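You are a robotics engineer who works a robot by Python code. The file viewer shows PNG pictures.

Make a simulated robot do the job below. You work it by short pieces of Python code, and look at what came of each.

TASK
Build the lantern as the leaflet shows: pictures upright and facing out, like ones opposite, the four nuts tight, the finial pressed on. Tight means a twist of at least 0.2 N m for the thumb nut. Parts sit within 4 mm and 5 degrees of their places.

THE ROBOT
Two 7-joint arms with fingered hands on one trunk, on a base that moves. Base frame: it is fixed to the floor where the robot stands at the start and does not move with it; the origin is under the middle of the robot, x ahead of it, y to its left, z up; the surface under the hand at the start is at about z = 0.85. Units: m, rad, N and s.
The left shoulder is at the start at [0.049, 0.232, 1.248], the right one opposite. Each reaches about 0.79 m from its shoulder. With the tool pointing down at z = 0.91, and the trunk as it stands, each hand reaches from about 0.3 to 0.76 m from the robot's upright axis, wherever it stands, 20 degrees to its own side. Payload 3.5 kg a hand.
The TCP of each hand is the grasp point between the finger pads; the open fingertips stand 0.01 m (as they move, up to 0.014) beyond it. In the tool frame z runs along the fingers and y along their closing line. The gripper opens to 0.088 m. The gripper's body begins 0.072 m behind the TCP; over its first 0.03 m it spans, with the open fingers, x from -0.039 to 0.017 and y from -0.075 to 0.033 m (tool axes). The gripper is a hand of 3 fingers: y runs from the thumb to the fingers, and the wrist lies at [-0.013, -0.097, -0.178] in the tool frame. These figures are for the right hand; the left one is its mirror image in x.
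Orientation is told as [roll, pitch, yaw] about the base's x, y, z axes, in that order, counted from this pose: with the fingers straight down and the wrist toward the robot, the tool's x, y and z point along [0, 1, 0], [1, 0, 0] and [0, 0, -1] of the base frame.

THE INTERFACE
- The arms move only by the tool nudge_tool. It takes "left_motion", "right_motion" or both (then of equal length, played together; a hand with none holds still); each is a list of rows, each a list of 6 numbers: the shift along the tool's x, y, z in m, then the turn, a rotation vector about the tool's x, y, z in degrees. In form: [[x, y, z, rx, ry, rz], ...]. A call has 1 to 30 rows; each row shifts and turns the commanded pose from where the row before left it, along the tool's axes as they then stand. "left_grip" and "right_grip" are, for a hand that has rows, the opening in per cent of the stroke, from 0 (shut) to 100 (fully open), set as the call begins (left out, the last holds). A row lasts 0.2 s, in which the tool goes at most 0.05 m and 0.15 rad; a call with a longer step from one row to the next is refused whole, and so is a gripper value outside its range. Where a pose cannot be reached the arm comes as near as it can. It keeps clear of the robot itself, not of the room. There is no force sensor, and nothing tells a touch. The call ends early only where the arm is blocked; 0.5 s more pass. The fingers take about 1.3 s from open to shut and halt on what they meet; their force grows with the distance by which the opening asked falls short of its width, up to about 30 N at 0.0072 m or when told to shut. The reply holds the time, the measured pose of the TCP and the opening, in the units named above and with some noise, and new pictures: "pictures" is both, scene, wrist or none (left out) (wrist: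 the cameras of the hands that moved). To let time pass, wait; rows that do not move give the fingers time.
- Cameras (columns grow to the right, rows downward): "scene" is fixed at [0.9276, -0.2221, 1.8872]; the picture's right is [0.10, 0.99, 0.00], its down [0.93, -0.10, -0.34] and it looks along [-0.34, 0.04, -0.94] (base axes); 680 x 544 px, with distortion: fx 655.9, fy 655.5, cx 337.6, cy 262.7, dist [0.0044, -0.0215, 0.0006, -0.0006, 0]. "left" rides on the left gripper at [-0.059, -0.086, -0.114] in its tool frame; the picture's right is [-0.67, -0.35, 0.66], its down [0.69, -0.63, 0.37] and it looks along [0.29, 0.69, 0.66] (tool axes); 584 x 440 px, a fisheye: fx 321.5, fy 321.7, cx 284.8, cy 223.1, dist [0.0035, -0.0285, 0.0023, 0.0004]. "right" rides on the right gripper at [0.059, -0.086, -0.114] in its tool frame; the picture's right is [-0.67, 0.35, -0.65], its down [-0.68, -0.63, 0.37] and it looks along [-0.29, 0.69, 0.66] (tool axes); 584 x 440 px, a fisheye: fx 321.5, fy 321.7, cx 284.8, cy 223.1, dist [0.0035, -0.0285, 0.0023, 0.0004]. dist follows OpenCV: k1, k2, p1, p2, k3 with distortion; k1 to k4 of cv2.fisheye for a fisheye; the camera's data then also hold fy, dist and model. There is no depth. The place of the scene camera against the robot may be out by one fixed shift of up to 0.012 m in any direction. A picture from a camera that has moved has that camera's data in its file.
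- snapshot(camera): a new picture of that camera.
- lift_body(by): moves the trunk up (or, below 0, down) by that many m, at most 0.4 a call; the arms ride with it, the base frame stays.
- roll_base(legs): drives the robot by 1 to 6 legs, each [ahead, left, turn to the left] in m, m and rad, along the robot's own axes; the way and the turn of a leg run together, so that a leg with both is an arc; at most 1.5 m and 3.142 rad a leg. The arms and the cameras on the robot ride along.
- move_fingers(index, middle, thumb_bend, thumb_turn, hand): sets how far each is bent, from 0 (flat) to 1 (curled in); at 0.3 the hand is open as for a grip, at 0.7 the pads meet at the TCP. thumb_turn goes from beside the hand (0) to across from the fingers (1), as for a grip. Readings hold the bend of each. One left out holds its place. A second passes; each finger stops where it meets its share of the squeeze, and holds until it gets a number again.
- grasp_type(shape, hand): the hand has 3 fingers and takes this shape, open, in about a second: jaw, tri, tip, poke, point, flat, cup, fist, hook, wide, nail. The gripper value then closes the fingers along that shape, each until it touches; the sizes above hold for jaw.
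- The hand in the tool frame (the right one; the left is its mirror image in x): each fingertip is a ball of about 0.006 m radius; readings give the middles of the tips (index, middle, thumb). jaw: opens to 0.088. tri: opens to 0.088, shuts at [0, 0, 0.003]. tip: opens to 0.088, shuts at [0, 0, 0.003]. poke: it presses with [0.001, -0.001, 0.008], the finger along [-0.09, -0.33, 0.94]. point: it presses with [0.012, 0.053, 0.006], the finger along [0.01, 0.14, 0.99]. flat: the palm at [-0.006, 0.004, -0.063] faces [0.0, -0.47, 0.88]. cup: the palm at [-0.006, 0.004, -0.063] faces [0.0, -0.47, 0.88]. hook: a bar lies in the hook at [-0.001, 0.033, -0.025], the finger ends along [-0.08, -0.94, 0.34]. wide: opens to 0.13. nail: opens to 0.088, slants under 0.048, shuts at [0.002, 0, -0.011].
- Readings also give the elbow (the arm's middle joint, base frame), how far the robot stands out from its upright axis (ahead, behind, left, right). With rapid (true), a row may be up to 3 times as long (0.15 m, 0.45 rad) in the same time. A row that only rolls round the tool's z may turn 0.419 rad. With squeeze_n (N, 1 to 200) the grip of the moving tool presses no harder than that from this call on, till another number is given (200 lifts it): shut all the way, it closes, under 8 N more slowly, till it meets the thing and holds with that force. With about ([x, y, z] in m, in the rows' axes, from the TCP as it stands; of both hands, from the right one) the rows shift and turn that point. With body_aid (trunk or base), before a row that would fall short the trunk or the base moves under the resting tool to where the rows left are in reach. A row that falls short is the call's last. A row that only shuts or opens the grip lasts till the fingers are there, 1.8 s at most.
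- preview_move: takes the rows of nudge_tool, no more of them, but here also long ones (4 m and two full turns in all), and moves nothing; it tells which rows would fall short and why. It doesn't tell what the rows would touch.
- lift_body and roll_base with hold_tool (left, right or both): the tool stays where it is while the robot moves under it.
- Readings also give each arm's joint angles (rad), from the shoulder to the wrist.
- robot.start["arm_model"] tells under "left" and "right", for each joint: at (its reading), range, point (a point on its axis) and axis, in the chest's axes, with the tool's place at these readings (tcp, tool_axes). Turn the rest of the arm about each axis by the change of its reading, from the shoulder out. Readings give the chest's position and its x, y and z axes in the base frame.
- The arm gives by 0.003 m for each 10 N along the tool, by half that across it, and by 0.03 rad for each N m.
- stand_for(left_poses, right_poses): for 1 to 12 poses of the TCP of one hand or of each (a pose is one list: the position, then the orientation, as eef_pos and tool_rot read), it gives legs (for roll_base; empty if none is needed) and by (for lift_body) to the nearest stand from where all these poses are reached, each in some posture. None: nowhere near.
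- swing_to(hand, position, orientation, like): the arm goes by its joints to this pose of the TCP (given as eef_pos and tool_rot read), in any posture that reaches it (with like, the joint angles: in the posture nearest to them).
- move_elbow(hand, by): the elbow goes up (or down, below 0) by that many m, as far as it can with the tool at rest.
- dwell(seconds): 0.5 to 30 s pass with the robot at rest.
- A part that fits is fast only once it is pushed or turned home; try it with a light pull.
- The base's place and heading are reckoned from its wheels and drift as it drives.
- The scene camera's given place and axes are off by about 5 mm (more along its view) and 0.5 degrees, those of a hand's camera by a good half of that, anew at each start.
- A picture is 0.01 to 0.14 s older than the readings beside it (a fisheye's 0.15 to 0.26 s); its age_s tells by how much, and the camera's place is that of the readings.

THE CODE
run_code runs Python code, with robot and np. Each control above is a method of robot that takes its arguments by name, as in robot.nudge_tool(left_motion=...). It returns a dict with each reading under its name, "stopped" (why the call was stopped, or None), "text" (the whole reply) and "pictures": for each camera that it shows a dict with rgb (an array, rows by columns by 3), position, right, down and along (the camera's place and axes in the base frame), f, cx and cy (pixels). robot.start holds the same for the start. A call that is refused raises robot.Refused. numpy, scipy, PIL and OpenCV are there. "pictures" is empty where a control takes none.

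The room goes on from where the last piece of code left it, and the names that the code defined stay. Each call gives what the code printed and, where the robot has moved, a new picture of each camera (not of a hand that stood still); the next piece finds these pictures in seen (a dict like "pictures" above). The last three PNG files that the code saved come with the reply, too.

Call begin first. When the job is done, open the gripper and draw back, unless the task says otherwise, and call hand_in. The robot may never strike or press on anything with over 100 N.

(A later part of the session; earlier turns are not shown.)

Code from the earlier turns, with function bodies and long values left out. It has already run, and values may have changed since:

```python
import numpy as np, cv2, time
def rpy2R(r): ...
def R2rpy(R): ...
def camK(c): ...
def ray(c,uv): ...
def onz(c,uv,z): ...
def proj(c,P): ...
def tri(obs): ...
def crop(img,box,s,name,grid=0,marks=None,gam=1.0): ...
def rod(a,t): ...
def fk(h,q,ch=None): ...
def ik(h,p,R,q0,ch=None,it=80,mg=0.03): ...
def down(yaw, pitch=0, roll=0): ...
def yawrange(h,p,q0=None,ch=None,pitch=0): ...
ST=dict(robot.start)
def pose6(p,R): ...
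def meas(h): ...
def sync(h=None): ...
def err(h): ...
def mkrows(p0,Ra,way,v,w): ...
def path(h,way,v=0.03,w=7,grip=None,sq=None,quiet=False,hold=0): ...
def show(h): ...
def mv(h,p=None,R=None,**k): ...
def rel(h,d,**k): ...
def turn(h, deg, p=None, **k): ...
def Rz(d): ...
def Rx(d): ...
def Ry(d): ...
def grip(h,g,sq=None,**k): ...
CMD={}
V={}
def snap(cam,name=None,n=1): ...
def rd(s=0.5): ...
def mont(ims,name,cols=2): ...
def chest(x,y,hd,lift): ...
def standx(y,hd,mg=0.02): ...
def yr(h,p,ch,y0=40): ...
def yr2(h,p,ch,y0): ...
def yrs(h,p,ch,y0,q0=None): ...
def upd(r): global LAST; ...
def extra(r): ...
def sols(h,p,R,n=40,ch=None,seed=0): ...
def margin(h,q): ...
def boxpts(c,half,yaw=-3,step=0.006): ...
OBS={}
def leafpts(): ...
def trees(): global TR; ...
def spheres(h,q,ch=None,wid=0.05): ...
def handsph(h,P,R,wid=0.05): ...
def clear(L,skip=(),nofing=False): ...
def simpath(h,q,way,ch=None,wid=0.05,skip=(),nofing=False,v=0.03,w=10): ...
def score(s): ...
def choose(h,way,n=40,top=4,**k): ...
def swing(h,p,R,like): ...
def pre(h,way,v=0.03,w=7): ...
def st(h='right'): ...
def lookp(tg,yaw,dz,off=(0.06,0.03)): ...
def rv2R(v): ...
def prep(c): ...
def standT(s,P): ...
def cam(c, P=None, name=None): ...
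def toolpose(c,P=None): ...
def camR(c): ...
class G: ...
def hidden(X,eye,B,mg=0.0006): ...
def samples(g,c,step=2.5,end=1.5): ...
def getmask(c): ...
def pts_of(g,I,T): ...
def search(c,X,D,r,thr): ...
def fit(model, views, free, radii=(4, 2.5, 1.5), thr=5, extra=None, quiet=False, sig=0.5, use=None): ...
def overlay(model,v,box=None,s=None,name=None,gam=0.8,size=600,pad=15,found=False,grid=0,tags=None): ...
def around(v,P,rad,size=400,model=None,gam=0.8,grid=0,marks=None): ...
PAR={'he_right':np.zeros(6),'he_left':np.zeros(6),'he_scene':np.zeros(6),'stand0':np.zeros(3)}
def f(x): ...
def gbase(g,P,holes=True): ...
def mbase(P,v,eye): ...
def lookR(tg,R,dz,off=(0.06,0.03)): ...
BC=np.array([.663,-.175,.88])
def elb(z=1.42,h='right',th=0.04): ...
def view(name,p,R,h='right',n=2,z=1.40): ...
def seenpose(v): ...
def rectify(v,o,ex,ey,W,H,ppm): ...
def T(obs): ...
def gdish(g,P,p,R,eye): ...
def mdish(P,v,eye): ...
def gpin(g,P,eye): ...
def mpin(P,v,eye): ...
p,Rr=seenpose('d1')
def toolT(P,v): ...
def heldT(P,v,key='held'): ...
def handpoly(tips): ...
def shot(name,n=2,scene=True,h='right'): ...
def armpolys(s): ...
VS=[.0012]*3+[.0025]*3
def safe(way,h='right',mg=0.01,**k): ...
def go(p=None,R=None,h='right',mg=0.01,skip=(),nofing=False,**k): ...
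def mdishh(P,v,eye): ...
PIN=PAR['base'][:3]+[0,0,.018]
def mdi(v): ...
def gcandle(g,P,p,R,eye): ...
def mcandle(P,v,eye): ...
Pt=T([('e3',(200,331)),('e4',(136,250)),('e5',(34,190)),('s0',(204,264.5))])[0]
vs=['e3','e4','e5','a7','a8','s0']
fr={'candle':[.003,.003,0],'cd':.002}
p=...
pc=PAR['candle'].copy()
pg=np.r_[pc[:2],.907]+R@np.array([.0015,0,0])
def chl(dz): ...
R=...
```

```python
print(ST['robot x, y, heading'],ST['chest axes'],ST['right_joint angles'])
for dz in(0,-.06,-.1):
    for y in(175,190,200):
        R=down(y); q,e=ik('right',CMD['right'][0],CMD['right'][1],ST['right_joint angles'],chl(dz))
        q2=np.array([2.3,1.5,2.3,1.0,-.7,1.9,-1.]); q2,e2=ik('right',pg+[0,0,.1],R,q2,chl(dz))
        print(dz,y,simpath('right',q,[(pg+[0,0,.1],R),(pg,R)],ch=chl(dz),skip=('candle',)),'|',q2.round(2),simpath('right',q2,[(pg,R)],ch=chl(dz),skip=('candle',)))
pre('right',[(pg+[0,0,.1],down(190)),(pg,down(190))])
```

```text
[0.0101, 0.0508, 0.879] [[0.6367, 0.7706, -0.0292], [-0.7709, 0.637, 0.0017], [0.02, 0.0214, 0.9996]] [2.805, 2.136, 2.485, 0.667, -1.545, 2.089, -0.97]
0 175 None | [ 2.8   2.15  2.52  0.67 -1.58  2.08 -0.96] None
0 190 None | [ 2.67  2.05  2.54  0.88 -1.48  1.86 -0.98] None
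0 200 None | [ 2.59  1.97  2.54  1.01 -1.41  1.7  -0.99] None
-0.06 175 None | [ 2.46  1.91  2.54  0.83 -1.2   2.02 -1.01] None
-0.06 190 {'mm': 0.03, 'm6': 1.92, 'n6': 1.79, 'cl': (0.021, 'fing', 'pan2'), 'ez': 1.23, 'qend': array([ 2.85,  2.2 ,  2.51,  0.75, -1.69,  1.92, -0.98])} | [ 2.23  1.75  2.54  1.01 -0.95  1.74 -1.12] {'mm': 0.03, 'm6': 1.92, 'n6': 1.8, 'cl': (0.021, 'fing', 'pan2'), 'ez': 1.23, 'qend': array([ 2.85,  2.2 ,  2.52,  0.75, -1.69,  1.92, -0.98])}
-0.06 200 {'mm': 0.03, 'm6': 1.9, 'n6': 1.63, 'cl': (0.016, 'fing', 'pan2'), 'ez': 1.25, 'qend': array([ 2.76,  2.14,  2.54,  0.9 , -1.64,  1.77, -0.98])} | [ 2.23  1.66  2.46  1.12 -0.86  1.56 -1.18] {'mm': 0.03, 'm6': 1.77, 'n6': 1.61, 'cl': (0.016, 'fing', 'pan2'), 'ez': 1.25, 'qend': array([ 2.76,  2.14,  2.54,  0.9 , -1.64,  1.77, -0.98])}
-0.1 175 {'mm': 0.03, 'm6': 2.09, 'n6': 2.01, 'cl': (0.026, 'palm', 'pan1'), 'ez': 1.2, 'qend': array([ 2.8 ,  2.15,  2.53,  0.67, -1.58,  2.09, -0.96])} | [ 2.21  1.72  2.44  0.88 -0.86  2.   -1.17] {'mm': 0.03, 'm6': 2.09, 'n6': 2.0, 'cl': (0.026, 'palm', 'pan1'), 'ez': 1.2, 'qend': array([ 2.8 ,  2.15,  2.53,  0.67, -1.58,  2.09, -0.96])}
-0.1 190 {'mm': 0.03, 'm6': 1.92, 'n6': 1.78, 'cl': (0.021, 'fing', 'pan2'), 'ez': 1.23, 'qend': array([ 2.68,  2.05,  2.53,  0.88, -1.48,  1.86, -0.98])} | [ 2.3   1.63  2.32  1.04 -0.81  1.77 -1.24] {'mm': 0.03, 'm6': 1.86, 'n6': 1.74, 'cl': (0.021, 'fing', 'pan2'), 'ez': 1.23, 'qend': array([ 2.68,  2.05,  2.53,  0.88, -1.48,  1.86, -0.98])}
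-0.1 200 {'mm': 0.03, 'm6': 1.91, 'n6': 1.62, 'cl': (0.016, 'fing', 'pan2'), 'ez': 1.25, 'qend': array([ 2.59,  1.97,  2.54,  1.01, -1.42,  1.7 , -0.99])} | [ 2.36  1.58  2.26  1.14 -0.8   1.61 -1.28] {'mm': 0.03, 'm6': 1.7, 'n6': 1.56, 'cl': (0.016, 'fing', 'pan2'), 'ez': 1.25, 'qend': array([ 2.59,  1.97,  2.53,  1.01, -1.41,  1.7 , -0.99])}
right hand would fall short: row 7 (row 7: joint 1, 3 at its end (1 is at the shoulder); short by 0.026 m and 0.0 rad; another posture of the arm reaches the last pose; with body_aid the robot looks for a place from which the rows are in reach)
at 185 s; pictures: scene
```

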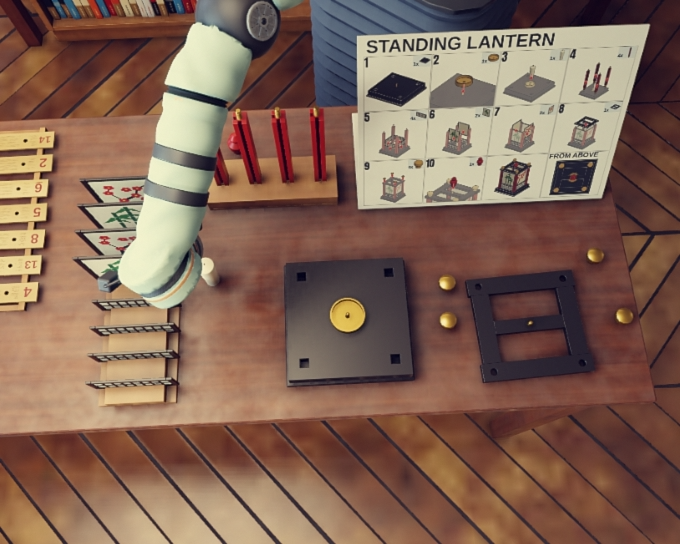

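```python
ch=(np.array([0.0054,0.0478,1.2803]),np.array([[0.6353,0.7691,-0.0694],[-0.771,0.6368,-0.001],[0.0434,0.0541,0.9976]]).T)
b=PAR['base']; Rb=rv2R([0,0,b[3]]); HOLE={k:b[:3]+Rb@np.array([PAR['bd'][0]*u,PAR['bd'][0]*w,0]) for k,(u,w) in {'--':(-1,-1),'-+':(-1,1),'+-':(1,-1),'++':(1,1)}.items()}
print(HOLE)
R=down(180); print('candle')
choose('right',[(pg+[0,0,.12],R),(pg,R),(pg+[0,0,.07],R),(PIN+[0,0,.075],down(120)),(PIN+[0,0,.04],down(90))],60,3,ch=ch,skip=('candle',))
POST=[np.array(p) for p in[(0.4025,-0.3637),(0.4062,-0.308),(0.4098,-0.253),(0.4135,-0.198)]]
def postway(i,y0,k,dy):
    p=np.r_[POST[i],1.055]; h=np.r_[HOLE[k][:2],1.065]; U=np.array([0,0,.06]); m=np.array([.52,(p[1]+h[1])/2,1.12])
    return [(p+U+[0,0,.03],down(y0)),(p,down(y0)),(p+U,down(y0)),(p+U+[.07,0,0],down(y0)),(m,down(y0+dy/2)),(h+U,down(y0+dy)),(h,down(y0+dy))]
sk=('candle','post1','post2','post3','post4')
for i,y0,k,dy in [(3,177,'++',-90),(2,177,'+-',-180),(1,177,'-+',0),(1,-3,'-+',0),(0,-3,'--',90),(0,177,'--',90),(1,-3,'--',90),(1,-3,'++',-90),(3,-3,'++',-90),(3,-3,'-+',0)]:
    print(i,y0,k); choose('right',postway(i,y0,k,dy),50,2,ch=ch,skip=sk)
```

```text
{'--': array([ 0.5896, -0.243 ,  0.8856]), '-+': array([ 0.5952, -0.1024,  0.8856]), '+-': array([ 0.7302, -0.2485,  0.8856]), '++': array([ 0.7357, -0.108 ,  0.8856])}
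candle
1.37 [-0.18  1.88 -1.14  0.93 -1.1   1.88 -1.  ] [ 0.45 -0.26  1.34] {'mm': 0.56, 'm6': 2.01, 'n6': 1.14, 'cl': (0.026, 'palm', 'pan1'), 'ez': 1.23, 'qend': array([-0.11,  1.73, -0.83,  1.13, -0.31,  1.14,  0.76])}
1.28 [ 0.71  1.88 -2.09  0.93 -1.06  1.85 -1.03] [ 0.45 -0.25  1.35] {'mm': 0.4, 'm6': 1.93, 'n6': 1.18, 'cl': (0.026, 'palm', 'pan1'), 'ez': 1.23, 'qend': array([ 0.84,  1.76, -2.04,  1.14,  0.02,  1.18,  0.53])}
0.54 [ 1.09  1.85 -2.54  0.91 -0.99  1.83 -1.06] [ 0.46 -0.24  1.35] {'mm': 0.03, 'm6': 1.93, 'n6': 1.22, 'cl': (0.026, 'palm', 'pan1'), 'ez': 1.23, 'qend': array([ 1.15,  1.7 , -2.47,  1.13,  0.17,  1.22,  0.43])}
3 177 ++
0.91 [ 2.28  0.81  1.98  2.18  0.03  1.38 -1.35] [0.44 0.03 1.49] {'mm': 0.31, 'm6': 2.34, 'n6': 1.12, 'cl': (0.05, 'fing', 'leaf'), 'ez': 1.3, 'qend': array([1.44, 0.99, 2.21, 1.  , 1.05, 2.26, 0.03])}
0.07 [ 2.1   0.74  1.95  2.19  0.13  1.5  -1.57] [0.46 0.06 1.45] {'mm': 0.16, 'm6': 2.7, 'n6': 1.29, 'cl': (0.05, 'fing', 'leaf'), 'ez': 1.25, 'qend': array([ 1.22,  0.88,  1.94,  1.  ,  1.18,  2.65, -0.15])}
2 177 +-
1.58 [ 2.57  1.05  1.86  2.08 -0.24  1.27 -1.09] [ 0.42 -0.06  1.53] {'mm': 0.39, 'm6': 1.86, 'n6': 1.0, 'cl': (0.102, 'fing', 'leaf'), 'ez': 1.3, 'qend': array([1.49, 0.9 , 2.12, 1.56, 1.78, 1.4 , 1.33])}
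-0.31 [ 2.16  0.94  1.89  2.09  0.06  1.4  -1.54] [0.47 0.   1.47] {'mm': 0.16, 'm6': 2.71, 'n6': 1.16, 'cl': (0.033, 'upper', 'leaf'), 'ez': 1.14, 'qend': array([0.86, 0.67, 1.72, 1.57, 2.07, 1.98, 1.6 ])}
1 177 -+
1.18 [ 1.67  1.    1.86  1.97  0.24  1.68 -2.06] [ 0.52 -0.02  1.36] {'mm': 0.4, 'm6': 2.28, 'n6': 1.53, 'cl': (0.113, 'upper', 'leaf'), 'ez': 1.31, 'qend': array([ 1.63,  0.61,  2.13,  1.47,  0.22,  2.22, -1.57])}
1.18 [ 2.08  1.09  1.84  1.96  0.06  1.41 -1.65] [ 0.49 -0.04  1.45] {'mm': 0.19, 'm6': 2.0, 'n6': 1.18, 'cl': (0.121, 'thumb', 'pan4'), 'ez': 1.38, 'qend': array([ 1.85,  0.78,  2.37,  1.46,  0.12,  1.89, -1.19])}
1 -3 -+
0.96 [2.23 1.34 1.43 2.37 1.17 1.84 0.1 ] [ 0.47 -0.12  1.46] {'mm': 0.08, 'm6': 1.84, 'n6': 1.28, 'cl': (0.1, 'cam', 'leaf'), 'ez': 1.37, 'qend': array([1.87, 0.45, 2.22, 2.32, 1.98, 1.32, 1.04])}
0.86 [ 2.94  1.19  1.09  2.38 -1.15 -1.23 -2.19] [ 0.38 -0.15  1.55] {'mm': 0.03, 'm6': 1.32, 'n6': 0.53, 'cl': (0.1, 'cam', 'leaf'), 'ez': 1.48, 'qend': array([ 2.39,  0.93,  2.4 ,  2.29, -0.36, -0.74, -2.28])}
0 -3 --
1.11 [ 1.73  1.5   1.7   2.16  1.03  2.22 -0.01] [ 0.49 -0.16  1.39] {'mm': 0.32, 'm6': 2.22, 'n6': 1.89, 'cl': (0.062, 'fing', 'pan4'), 'ez': 1.37, 'qend': array([ 1.86,  1.35,  2.25,  1.46,  0.61,  1.93, -0.35])}
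1.1 [2.65 1.43 1.12 2.17 1.19 1.62 0.23] [ 0.43 -0.17  1.49] {'mm': 0.15, 'm6': 1.62, 'n6': 1.36, 'cl': (0.062, 'fing', 'pan4'), 'ez': 1.44, 'qend': array([2.78, 1.61, 1.93, 1.43, 0.29, 1.41, 0.16])}
0 177 --
1.52 [ 1.64  1.18  1.88  1.8  -1.93 -1.65  2.08] [ 0.52 -0.07  1.36] {'mm': 0.36, 'm6': 1.74, 'n6': 0.7, 'cl': (0.07, 'thumb', 'pan4'), 'ez': 1.33, 'qend': array([ 1.75,  0.6 ,  2.17,  1.96, -1.82, -0.7 ,  0.77])}
1.39 [ 1.69  1.19  1.88  1.8   0.2   1.62 -2.01] [ 0.52 -0.07  1.37] {'mm': 0.3, 'm6': 1.75, 'n6': 0.48, 'cl': (0.07, 'thumb', 'pan4'), 'ez': 1.34, 'qend': array([ 1.93,  0.73,  2.27,  1.95,  0.65,  0.48, -2.41])}
1 -3 --
1.08 [2.23 1.34 1.43 2.37 1.17 1.84 0.1 ] [ 0.47 -0.12  1.46] {'mm': 0.14, 'm6': 1.84, 'n6': 1.59, 'cl': (0.1, 'cam', 'leaf'), 'ez': 1.43, 'qend': array([ 2.32,  1.52,  2.15,  1.44,  0.46,  1.59, -0.06])}
0.86 [ 2.94  1.19  1.09  2.38 -1.15 -1.23 -2.19] [ 0.38 -0.15  1.55] {'mm': 0.03, 'm6': 1.57, 'n6': 1.08, 'cl': (0.1, 'cam', 'leaf'), 'ez': 1.44, 'qend': array([ 2.73,  1.6 ,  1.95,  1.43, -2.02, -1.42, -2.19])}
1 -3 ++
0.64 [ 2.94  1.19  1.09  2.38 -1.15 -1.23 -2.19] [ 0.38 -0.15  1.55] {'mm': 0.03, 'm6': 1.32, 'n6': 0.05, 'cl': (0.1, 'cam', 'leaf'), 'ez': 1.37, 'qend': array([ 1.82,  0.71,  2.46,  1.24, -0.03,  1.11, -1.85])}
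3 -3 ++
3 -3 -+
at 185 s; pictures: none, as the robot has not moved
```

```python
def lift(by):
    r=upd(robot.lift_body(by=float(by))); print('lift',r['stopped'],extra(r),ST['chest position'])
    for h in('left','right'):
        CMD[h]=(CMD[h][0]+[0,0,by],CMD[h][1])
        if np.linalg.norm(err(h)[0])>6: print(h,'resync',err(h)); sync(h)
R=down(190); pg=np.r_[pc[:2],.907]+R@np.array([.0015,0,0])
go(pg+[0,0,.2],R); lift(-.09); st()
pre('right',[(pg,R)])
go(pg+[0,0,.03],R,skip=('candle',)); shot('f1',2,scene=False)
fit(mcandle,['f1'],{'v_f1':VS},radii=(4,2,1.5)); p,Rr=seenpose('f1'); print(p-CMD['right'][0],Rr.T@(pc-p))
around('f1',pc+[0,0,.04],.06,500,mcandle).save('a.png')
```

```text
r at [ 0.5694 -0.3934  1.1085] [   0.3   -0.2 -170.2] err [0.4 0.2 1.5] [-0.3  0.1 -0.2] w 0.0475 t 186.5
   q [ 2.65  1.72  2.19  1.   -1.07  1.85 -1.16] elbow [ 0.44 -0.23  1.42] clear (0.093, 'fing', 'pan2')
lift None {} [0.0107, 0.0507, 1.1936]
   q [ 2.08  1.57  2.27  1.05 -0.5   1.72 -1.43] elbow [ 0.49 -0.17  1.32] clear (0.029, 'fing', 'pan2')
every row is in reach
r at [ 0.5702 -0.3942  0.9383] [   0.2   -0.1 -169.9] err [ 1.2 -0.6  1.3] [-0.2  0.1  0.1] w 0.0475 t 189.5
   q [ 2.42  1.93  2.57  0.95 -1.16  1.73 -1.05] elbow [ 0.45 -0.25  1.27] clear (0.019, 'fing', 'pan2')
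v_f1 [ 1.1 -2.  -0.8 -3.4 -1.4 -2.5] 
{'f1': (37, 0.69)}
[-0.0005 -0.0016  0.001 ] [-0.0035 -0.0007  0.087 ]
at 190 s; pictures: scene, right, left, a.png
```

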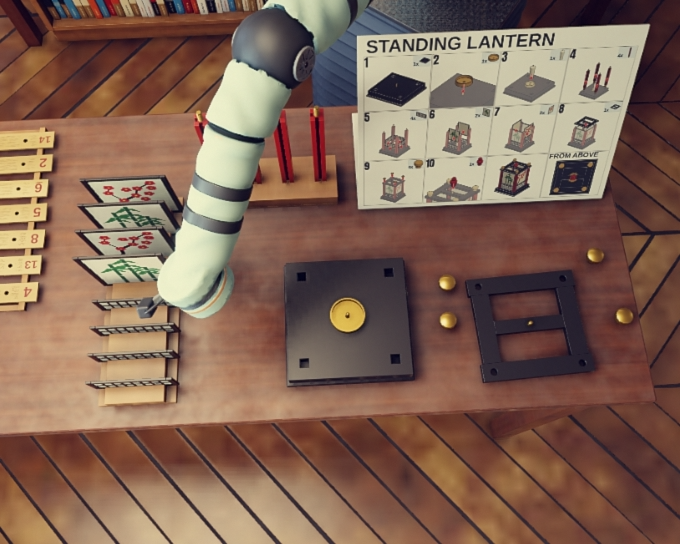

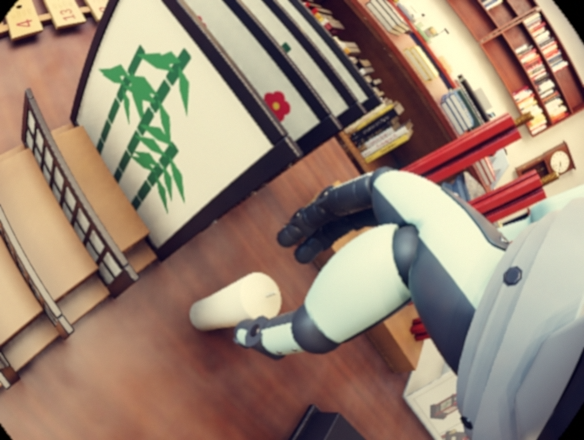

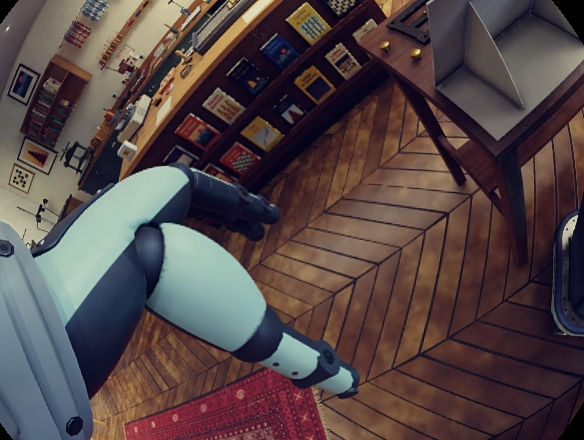

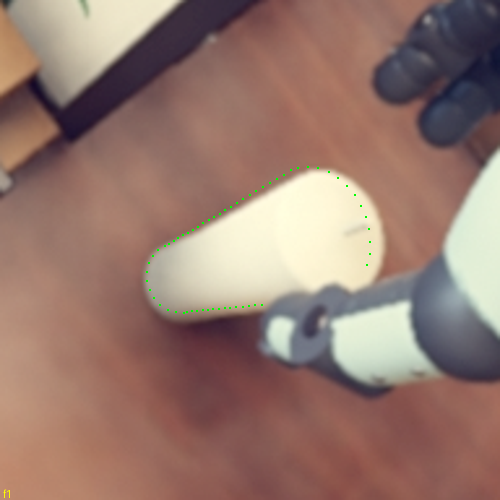

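```python
PAR['cd']=np.array([.0105,.0138,.069])
vs=['f1','e3','e4','e5','a7','a8','s0']; fr={'candle':[.003,.003,0],'cd':.002}; fr.update({'v_'+k:VS for k in vs[:-1]})
fit(mcandle,vs,fr,radii=(3,2,1.5)); pc=PAR['candle'].copy(); p,Rr=seenpose('f1'); o=Rr.T@(pc-p); print(o)
mont([around(v,pc+[0,0,.04],.055,330,mcandle) for v in vs[:4]],'a.png',4)
tg=CMD['right'][0]+R@np.array([o[0]+.0015,o[1],0]); tg[2]=.908
mv('right',tg,v=0.008); grip('right',0,sq=8); rd(1); print(ST['right_fingertips']); shot('f2',2,scene=False)
```

```text
candle [ 570.  -390.7  851. ] +- [0.2 0.2 0. ]
cd [10.8 14.  69.7] +- [0.1 0.1 0.3]
v_f1 [ 1.9 -1.9 -1.2 -0.9 -2.1  0.6] 
v_e3 [ 0.9 -0.6  1.  -0.4 -0.3  1.7] 
v_e4 [ 0.1 -0.9  0.  -1.8 -0.4 -0.1] 
v_e5 [ 0.4 -1.3  0.4 -2.1 -0.1  1.6] 
v_a7 [ 0.8 -0.3  1.3 -1.4 -2.   0.5] 
v_a8 [-0.   0.3 -0.3 -0.2 -0.5 -0.6] 
{'f1': (56, 0.18), 'e3': (64, 0.11), 'e4': (75, 0.18), 'e5': (111, 0.56), 'a7': (263, 0.25), 'a8': (270, 0.21), 's0': (195, 0.17)}
[-0.0046 -0.0014  0.0866]
r at [ 0.5697 -0.3906  0.9085] [   0.2   -0.1 -169.9] err [-0.2 -0.2  0.5] [-0.2  0.   0.1] w 0.0475 t 191.4
r at [ 0.5697 -0.3908  0.9082] [   0.2   -0.1 -169.9] err [-0.2 -0.4  0.2] [-0.2  0.1  0.1] w 0.0193 t 193.1
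[[0.0058, 0.0139, 0.004], [-0.0108, 0.014, 0.0029], [-0.0001, -0.0186, 0.0014]]
at 195 s; pictures: scene, right, a.png
```

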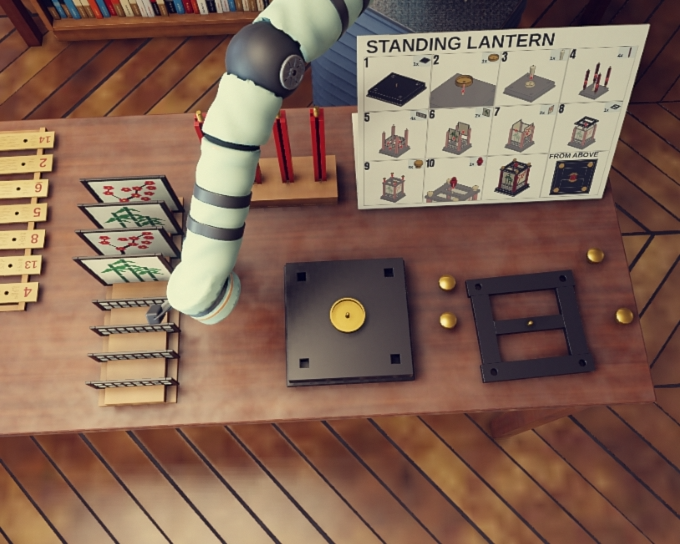

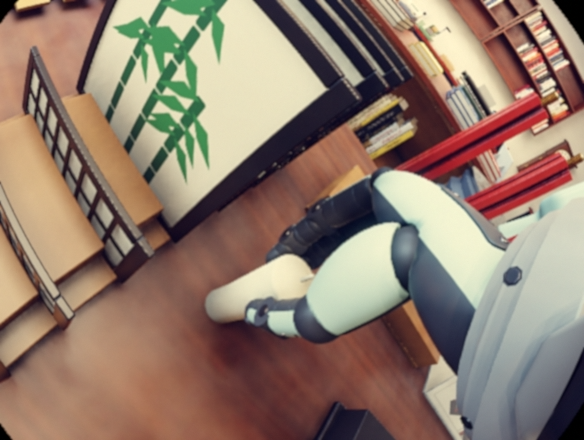

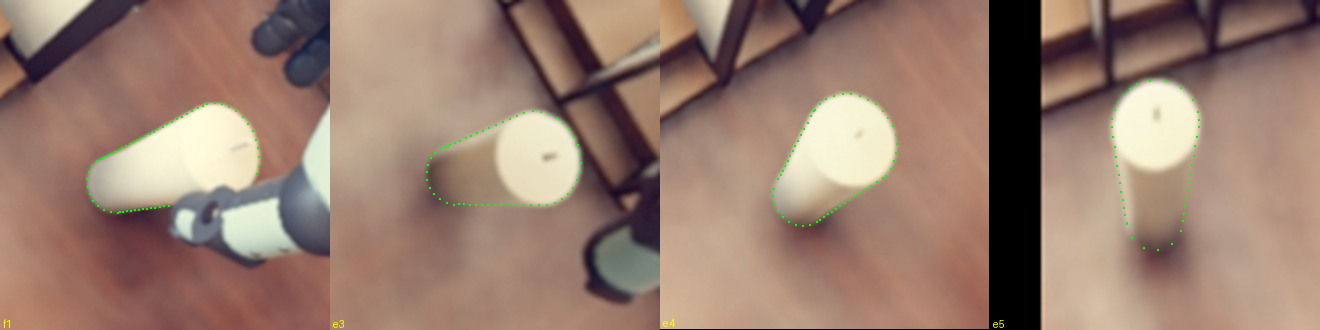

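```python
del OBS['candle']; trees()
rel('right',(0,0,.07),v=0.008); go((.62,-.27,1.0),down(160)); lift(.04); elb()
PAR['held']=np.array([-.002,-.002,.057,0,0,0])
R=down(50); go(PIN+[0,0,.03]-R@PAR['held'][:3],R); elb(); go(PIN+[0,0,.012]-R@PAR['held'][:3],R,v=.008)
def gdishs(g,P,eye):
    n=len(g.E); gdish(g,P,P['dish'],np.eye(3),eye); g.E=g.E[:n]+[e for e in g.E[n:] if e[4]=='dish']; return g
def mcanh(P,v,eye):
    g=gbase(G(),P); p,R=heldT(P,v); gcandle(g,P,p,R,eye); return g
def mheld(model,v,free,scene=True,radii=(4,2,1.2),tag='c',thr=4,n=2,ref=mbase,quiet=True):
    shot(v,n,scene=scene); fit(ref,[v],{'v_'+v:VS},quiet=quiet)
    fit(model,[v]+([v+'s'] if scene else []),{'held':free},radii=radii,thr=thr,use=lambda v,t:t[:1] in tag,quiet=quiet)
    return heldT(PAR,v)
p,Rr=mheld(mcanh,'f3',[.003]*3+[.05,.05,0],quiet=False); print((p-PIN)*1000,Rr[:,2])
mont([around(v,p+[0,0,.02],.05,600,mcanh) for v in('f3','f3s')],'a.png')
```

```text
r at [ 0.5692 -0.3902  0.9804] [   0.2   -0.1 -169.9] err [-0.7  0.2  2.4] [-0.2  0.   0.1] w 0.0174 t 196.8
r at [ 0.6222 -0.2708  1.0013] [  0.3  -0.5 159.9] err [ 2.2 -0.8  1.3] [-0.2  0.5 -0.1] w 0.0174 t 198.3
   q [ 2.78  1.88  2.58  0.9  -1.25  2.16 -0.6 ] elbow [ 0.45 -0.23  1.29] clear (0.06, 'upper', 'leaf')
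lift None {} [0.0048, 0.0457, 1.2308]
  elbow [ 0.45 -0.24  1.32] None {'right hand out of reach, approached as far as the arm can': 'row 1'} err [-0.1 -2.8  2. ]
r at [ 0.6628 -0.173   0.9921] [-0.2  0.1 49.6] err [ 0.4 -0.3  1.5] [-0.2 -0.1 -0.4] w 0.0176 t 203.4
   q [2.72 1.58 2.22 1.6  0.86 0.74 0.71] elbow [ 0.45 -0.2   1.4 ] clear (0.111, 'cam', 'post4')
r at [ 0.6635 -0.1737  0.973 ] [-0.2  0.1 49.7] err [ 1.1 -1.   0.4] [-0.2 -0.1 -0.3] w 0.0174 t 204.3
   q [2.7  1.64 2.26 1.57 0.84 0.7  0.71] elbow [ 0.45 -0.21  1.39] clear (0.111, 'cam', 'post4')
v_f3 [-0.6  0.4  0.3 -0.9 -0.4  0.3] 
{'f3': (171, 0.2)}
held [-3.4 -2.3 56.9 37.4 17.5  0. ] +- [ 0.7  0.9  1.9 35.4 19.7  0. ]
{'f3': (39, 0.28)}
[ 0.7514 -1.6362 12.3969] [0.0358 0.0209 0.9991]
at 205 s; pictures: scene, right, left, a.png
```

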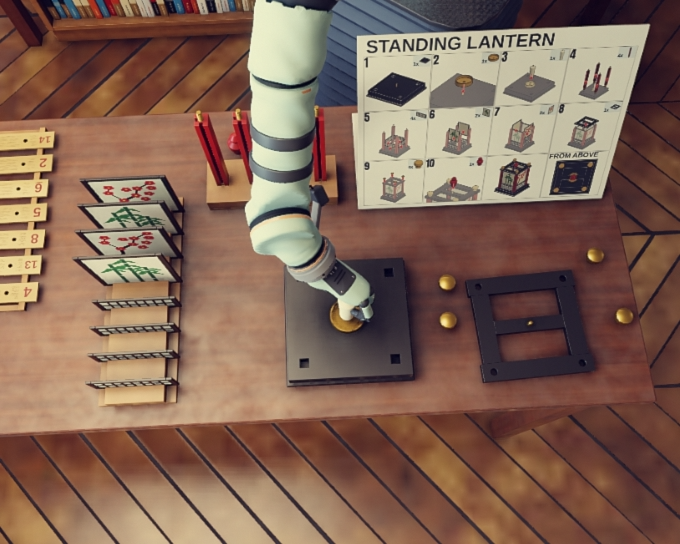

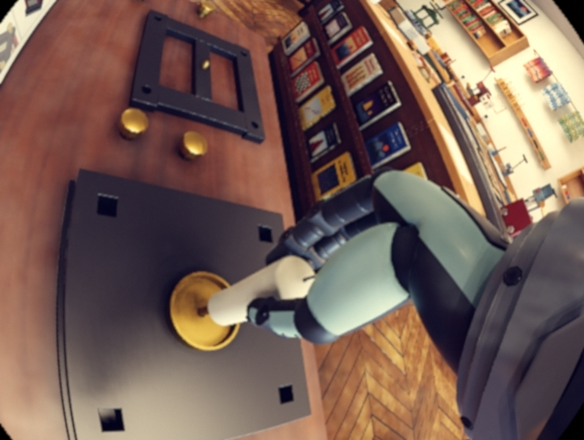

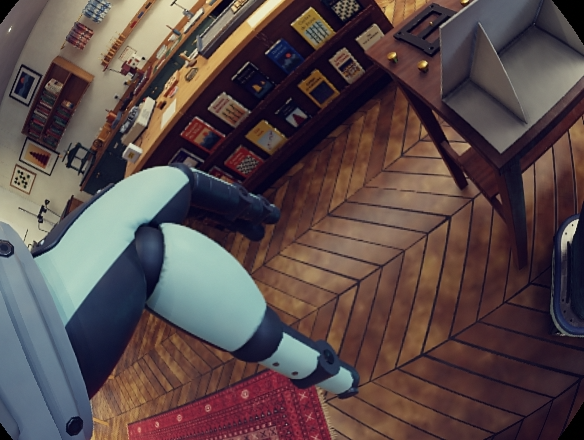

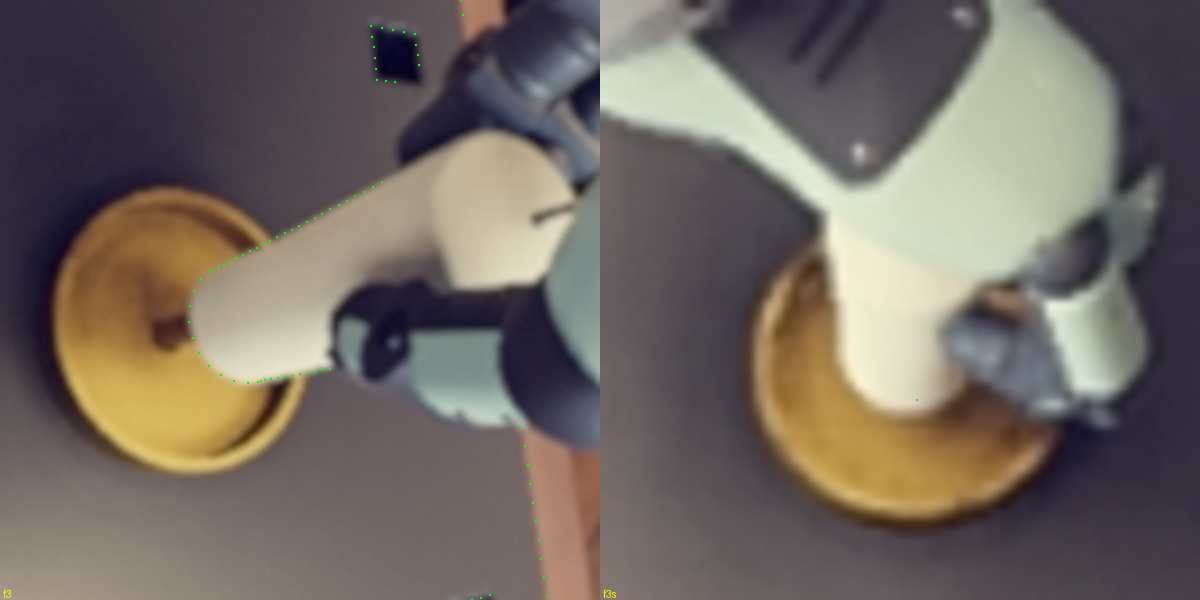

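```python
def mtest(P,v,eye): return mbase(P,v,eye)
thumbpoly=[[(244,312),(250,300),(268,294),(300,298),(308,275),(330,245),(584,200),(584,440),(300,345),(262,335)]]
V['f3']['polys']=thumbpoly
uv=proj(cam('f3s'),p); print(uv)
V['f3s']['polys']=[[(uv[0]+3.5,uv[1]-40),(uv[0]+40,uv[1]-40),(uv[0]+40,uv[1]+20),(uv[0]+3.5,uv[1]+20)],[(0,0),(680,0),(680,uv[1]-14),(0,uv[1]-14)]]
fit(mcanh,['f3','f3s'],{'held':[.003]*3+[.05,.05,0]},radii=(3,2,1.2),use=lambda v,t:t[:1]=='c'); p,Rr=heldT(PAR,'f3'); print((p-PIN)*1000,Rr[:,2])
V['f3s']['polys']=[]
mont([around(v,p+[0,0,.02],.05,600,mcanh) for v in('f3','f3s')],'a.png')
```

```text
[346.2034 311.7695]
held [-3.8 -2.  57.4 17.4  4.2  0. ] +- [ 0.4  0.4  1.1 13.   7.5  0. ]
{'f3': (51, 0.25), 'f3s': (7, 0.57)}
[ 1.2076 -1.6514 11.866 ] [0.0126 0.0143 0.9998]
at 205 s; pictures: a.png
```

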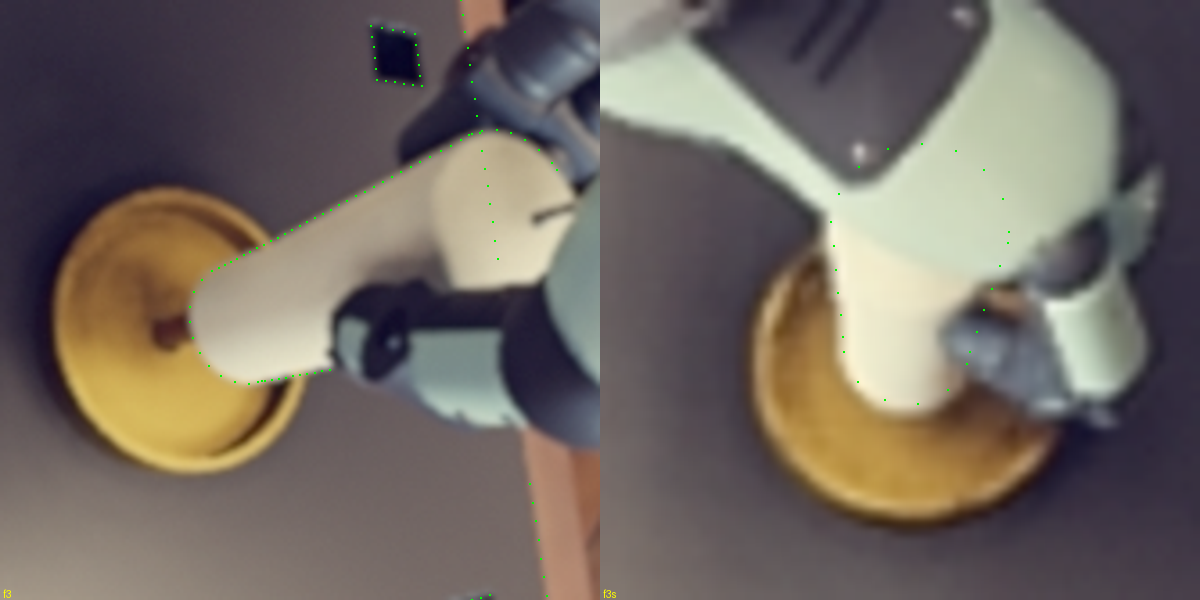

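```python
def mcan(v):
    shot(v,2,scene=False); fit(mbase,[v],{'v_'+v:VS},quiet=True); V[v]['polys']=thumbpoly
    fit(mcanh,[v],{'held':[.001]*3+[.02,.02,0]},radii=(3,1.2),use=lambda v,t:t[0]=='c',quiet=True)
    p,R=heldT(PAR,v); print(v,((p-PIN)*1000).round(1),R[:,2],(PAR['held']*1000).round(1)); return p-PIN
e=p-PIN
rel('right',(-e[0],-e[1],-.006),v=0.003); e=mcan('f4')
rel('right',(-e[0],-e[1],-.004),v=0.002); e=mcan('f5')
if np.hypot(*e[:2])<.0009:
    rel('right',(-e[0],-e[1],-e[2]-.005),v=0.0015); e=mcan('f6')
    mont([around(v,PIN+[0,0,.02],.05,600,mcanh) for v in('f5','f6')],'a.png')
```

```text
r at [ 0.6609 -0.1722  0.9665] [-0.1  0.1 49.7] err [-0.3 -1.2 -0.1] [-0.1 -0.1 -0.3] w 0.0178 t 205.8
f4 [-0.3  0.7  5.4] [0.016  0.0124 0.9998] [-3.6 -1.9 57.5 17.5  6.6  0. ]
r at [ 0.6612 -0.1722  0.9642] [-0.2  0.1 49.7] err [-0.3 -0.5  1.6] [-0.2 -0.1 -0.3] w 0.0178 t 207.2
f5 [ 0.1 -0.5  2.3] [0.0141 0.013  0.9998] [-3.7 -1.9 57.5 18.2  6.5  0. ]
r at [ 0.6613 -0.1712  0.9558] [-0.2  0.1 49.7] err [-0.  -0.   0.5] [-0.2 -0.1 -0.3] w 0.0173 t 209.1
f6 [-0.4  0.2 -5.7] [0.0155 0.0175 0.9997] [-3.5 -2.2 57.8 21.7  3.   0. ]
at 210 s; pictures: scene, right, a.png
```

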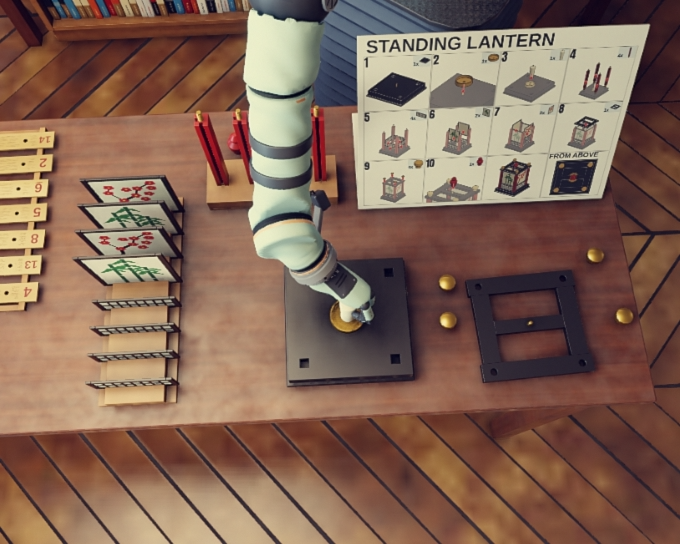

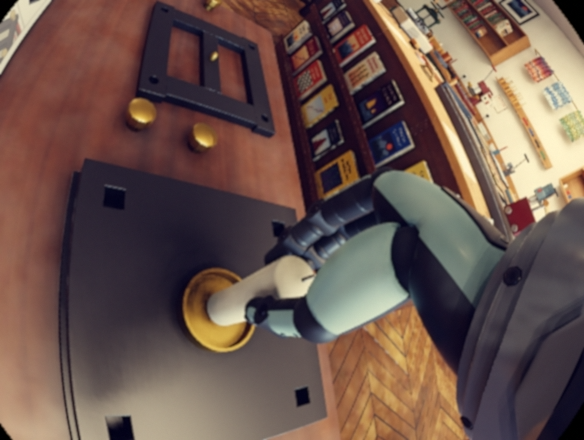

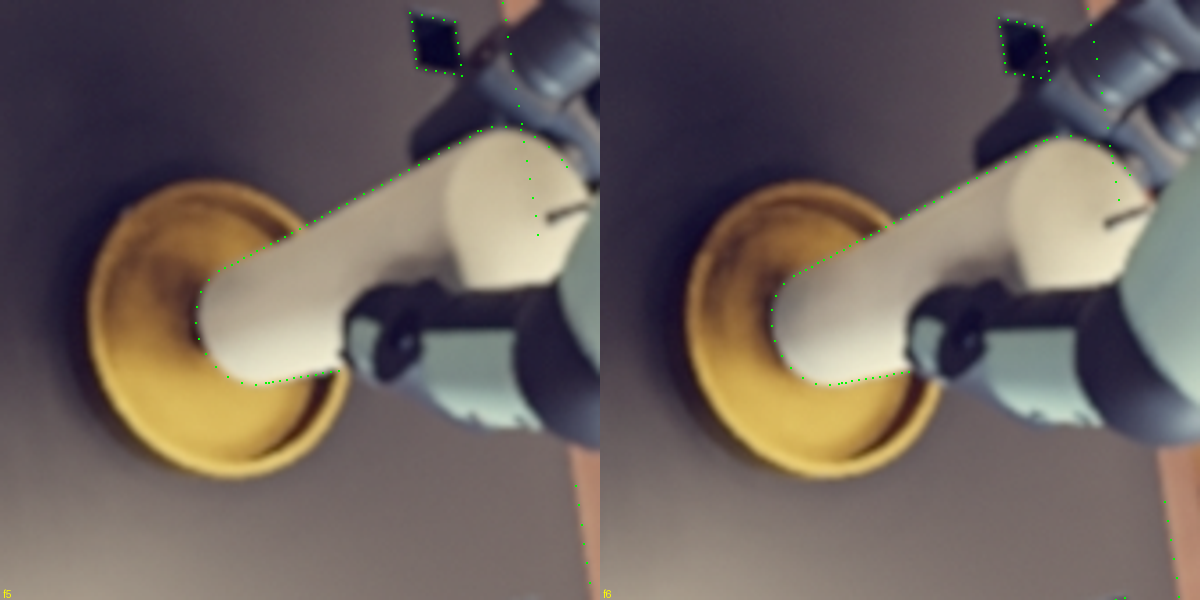

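```python
rel('right',(0,0,-.007),v=0.0015); e=mcan('f7')
rel('right',(0,0,-.005),v=0.0015); e=mcan('f8'); print(ST['right_fingertips'])
mont([around(v,PIN+[0,0,.02],.05,500,mcanh) for v in('f7','f8')],'a.png')
```

```text
r at [ 0.6612 -0.1724  0.9492] [-0.2  0.1 49.7] err [-0.1 -1.2  0.9] [-0.2 -0.1 -0.3] w 0.0182 t 210.9
f7 [ -0.7   0.4 -12.7] [0.0067 0.0141 0.9999] [-3.8 -1.4 57.9 13.4 -0.7  0. ]
r at [ 0.6611 -0.1724  0.9457] [-0.3  0.1 49.7] err [-0.2 -1.2  2.4] [-0.3 -0.2 -0.3] w 0.0185 t 212.5
f8 [ -0.1   0.6 -15.1] [0.0238 0.0112 0.9997] [-3.3 -1.5 57.7 21.8 16.   0. ]
[[0.0064, 0.0118, 0.0035], [-0.0094, 0.0143, 0.0026], [-0.0004, -0.0182, 0.0036]]
at 213 s; pictures: scene, right, a.png
```

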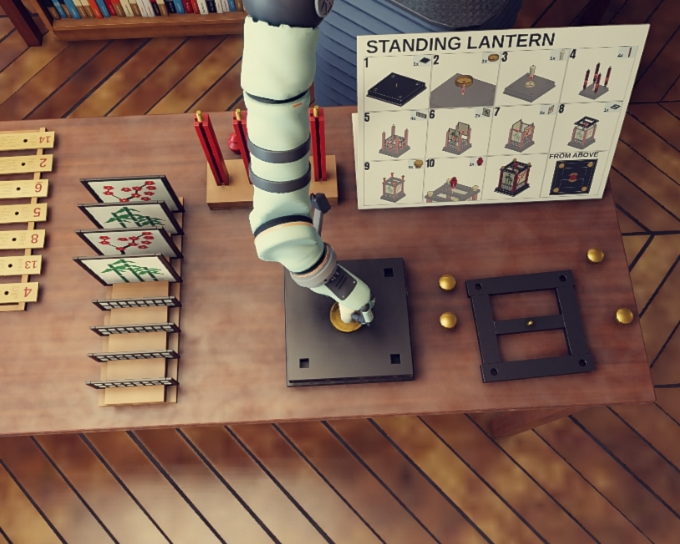

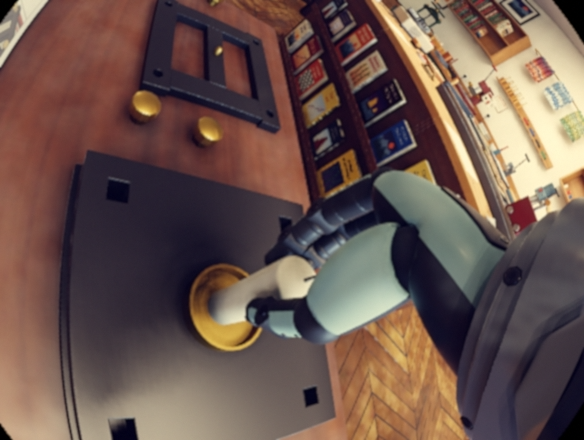

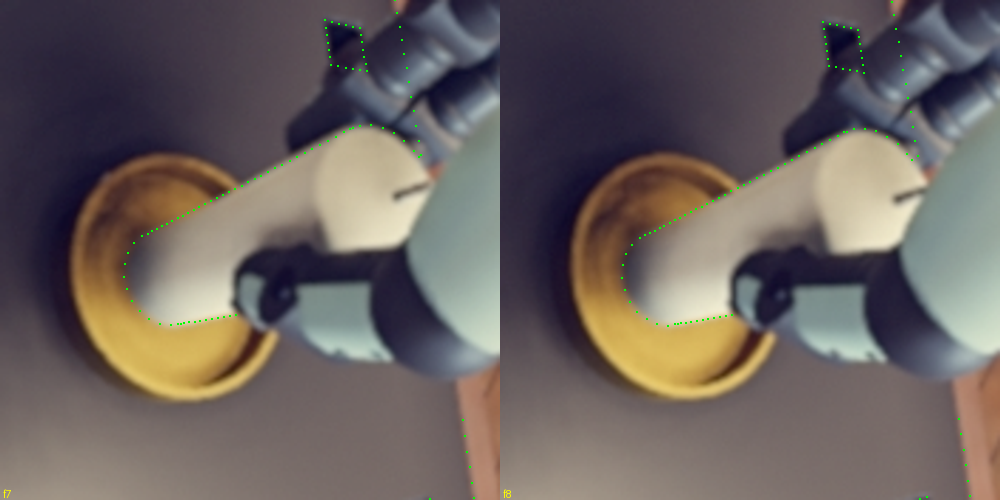

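```python
rel('right',(0,0,-.002),v=0.001); e=mcan('f9')
rel('right',(0,0,.003),quiet=True); grip('right',60); rel('right',(0,0,.06),v=.01)
OBS['candle']=boxpts(np.r_[PIN[:2],.925],(.012,.012,.04)); trees(); grip('right',100,quiet=True)
view('f10',*lookp(BC,80,.13,(.06,.05))); snap('scene','s2',3)
PAR['candle']=np.r_[PIN[:2],.888]; PAR['ctilt']=np.zeros(3)
def mcandle(P,v,eye): return gcandle(gbase(G(),P),P,P['candle'],rv2R(P['ctilt']),eye)
fit(mbase,['f10'],{'v_f10':VS},quiet=True); fit(mcandle,['f10','s2'],{'candle':.003,'ctilt':[.05,.05,0]},radii=(3,1.5),use=lambda v,t:t[0]=='c')
def gpost(g,P,p,R,eye,tag='p',foot=False):
    # p: middle of the shoulder at the post's foot; grooves face +x and -y
    w,L,gw,sr,sh=P['pd']; g.at(p,R); g.occ((0,0,L/2),(w,w,L/2))
    for u in(-1,1):
        for k in(-1,1): g.seg((u*w,k*w,0),(u*w,k*w,L),(u,0,0),(0,k,0),tag+'v','sil')
    for n in((1,0,0),(0,-1,0)):
        n=np.array(n,float); t=np.array([-n[1],n[0],0])
        for s in(-1,1):
            g.seg(n*w+s*gw*t,n*w+s*gw*t+[0,0,L],n,tag=tag+'g')
            g.seg(n*w+s*gw*t+[0,0,L],n*w+s*w*t+[0,0,L],(0,0,1),n,tag+'t'); g.seg(n*w+s*gw*t,n*w+s*w*t,n,tag=tag+'b')
    for n in((-1,0,0),(0,1,0)):
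        n=np.array(n,float); t=np.array([-n[1],n[0],0]); g.seg(n*w-w*t+[0,0,L],n*w+w*t+[0,0,L],(0,0,1),n,tag+'t'); g.seg(n*w-w*t,n*w+w*t,n,tag=tag+'b')
    g.cyl((0,0),sr,L+.002,L+sh-.001,eye,tag+'s'); g.circ((0,0,L+sh),sr,tag+'s',side=1,mode='sil',N=10); g.occ((0,0,L+sh/2),(sr,sr,sh/2))
    return g
INRACK=[0,1,2,3]
def mposts(P,v,eye):
    g=gbase(G(),P)
    for i in INRACK: x=P['post%d'%i]; gpost(g,P,x[:3],rv2R(x[3:]),eye)
    return g
print(T([('e6',(80,249)),('s0',(225.5,185))]),T([('e6',(115,166)),('s0',(203,122.5))]))
PAR['pd']=np.array([.011,.2,.003,.004,.018])
for i in range(4): PAR['post%d'%i]=np.r_[POST[i],.874,0,0,-.06]
mont([around('f10',PAR['candle']+[0,0,.03],.06,500,mcandle),overlay(mposts,'e6',(40,115,320,360),size=800)],'a.png')
```

```text
r at [ 0.6607 -0.172   0.9452] [-0.3  0.1 49.7] err [-0.6 -0.8  3.9] [-0.3 -0.2 -0.3] w 0.0189 t 213.5
f9 [  0.1   0.6 -15.6] [0.0224 0.0139 0.9997] [-3.9 -1.5 57.4 24.3 14.4  0. ]
r at [ 0.6613 -0.1715  0.9453] [-0.2  0.1 49.7] err [-0.  -0.3  1. ] [-0.2 -0.1 -0.3] w 0.0528 t 216.3
r at [ 0.6623 -0.1704  1.0049] [-0.2  0.1 49.7] err [1.  0.8 0.6] [-0.2 -0.1 -0.3] w 0.0524 t 217.9
Traceback (most recent call last):
  File "code48", line 5, in <module>
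    view('f10',*lookp(BC,80,.13,(.06,.05))); snap('scene','s2',3)
    ~~~~^^^^^^^^^^^^^^^^^^^^^^^^^^^^^^^^^^^
  File "code23", line 9, in view
    assert s and s['cl'][0]>0.015, s
           ^^^^^^^^^^^^^^^^^^^^^^
AssertionError: None
at 219 s; pictures: scene, right
```

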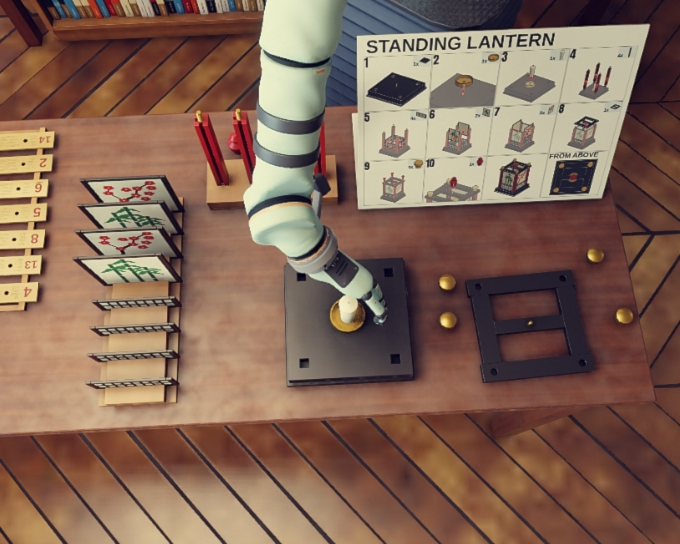

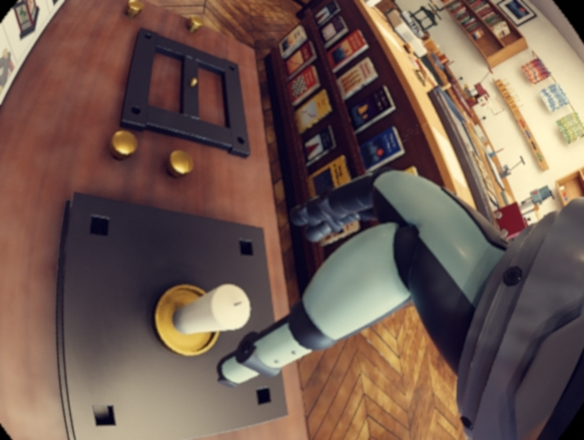

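```python
view('f10',(.62,-.26,1.03),down(40)); snap('scene','s2',3)
PAR['candle']=np.r_[PIN[:2],.888]; PAR['ctilt']=np.zeros(3)
def mcandle(P,v,eye): return gcandle(gbase(G(),P),P,P['candle'],rv2R(P['ctilt']),eye)
fit(mbase,['f10'],{'v_f10':VS},quiet=True); fit(mcandle,['f10','s2'],{'candle':.003,'ctilt':[.05,.05,0]},radii=(3,1.5),use=lambda v,t:t[0]=='c')
def gpost(g,P,p,R,eye,tag='p',foot=False):
    # p: middle of the shoulder at the post's foot; grooves face +x and -y
    w,L,gw,sr,sh=P['pd']; g.at(p,R); g.occ((0,0,L/2),(w,w,L/2))
    for u in(-1,1):
        for k in(-1,1): g.seg((u*w,k*w,0),(u*w,k*w,L),(u,0,0),(0,k,0),tag+'v','sil')
    for n in((1,0,0),(0,-1,0)):
        n=np.array(n,float); t=np.array([-n[1],n[0],0])
        for s in(-1,1):
            g.seg(n*w+s*gw*t,n*w+s*gw*t+[0,0,L],n,tag=tag+'g')
            g.seg(n*w+s*gw*t+[0,0,L],n*w+s*w*t+[0,0,L],(0,0,1),n,tag+'t'); g.seg(n*w+s*gw*t,n*w+s*w*t,n,tag=tag+'b')
    for n in((-1,0,0),(0,1,0)):
        n=np.array(n,float); t=np.array([-n[1],n[0],0]); g.seg(n*w-w*t+[0,0,L],n*w+w*t+[0,0,L],(0,0,1),n,tag+'t'); g.seg(n*w-w*t,n*w+w*t,n,tag=tag+'b')
    g.cyl((0,0),sr,L+.002,L+sh-.001,eye,tag+'s'); g.circ((0,0,L+sh),sr,tag+'s',side=1,mode='sil',N=10); g.occ((0,0,L+sh/2),(sr,sr,sh/2))
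    return g
INRACK=[0,1,2,3]
def mposts(P,v,eye):
    g=gbase(G(),P)
    for i in INRACK: x=P['post%d'%i]; gpost(g,P,x[:3],rv2R(x[3:]),eye)
    return g
print(T([('e6',(80,249)),('s0',(229,185))]),T([('e6',(115,166)),('s0',(206,124))]))
PAR['pd']=np.array([.011,.2,.003,.004,.018])
for i in range(4): PAR['post%d'%i]=np.r_[POST[i],.874,0,0,-.06]
mont([around('f10',PAR['candle']+[0,0,.03],.06,500,mcandle),overlay(mposts,'e6',(40,115,320,360),size=800)],'a.png')
```

```text
r at [ 0.6194 -0.2589  1.0296] [ 0.2 -0.1 39.8] err [-0.6  1.1 -0.4] [ 0.2  0.1 -0.2] w 0.0864 t 220.4
   q [2.6  1.45 1.91 1.68 1.03 1.14 0.48] elbow [ 0.45 -0.17  1.42] clear (0.076, 'fing', 'candle')
candle [ 662.5 -175.2  889.8] +- [0.4 0.3 0.3]
ctilt [-4.2  1.7  0. ] +- [5. 7. 0.]
{'f10': (53, 0.24), 's2': (22, 0.15)}
(array([ 0.4108, -0.354 ,  0.8753]), array([0.0002, 0.0002])) (array([ 0.4402, -0.3486,  1.1135]), array([0.0019, 0.0019]))
at 221 s; pictures: scene, right, a.png
```

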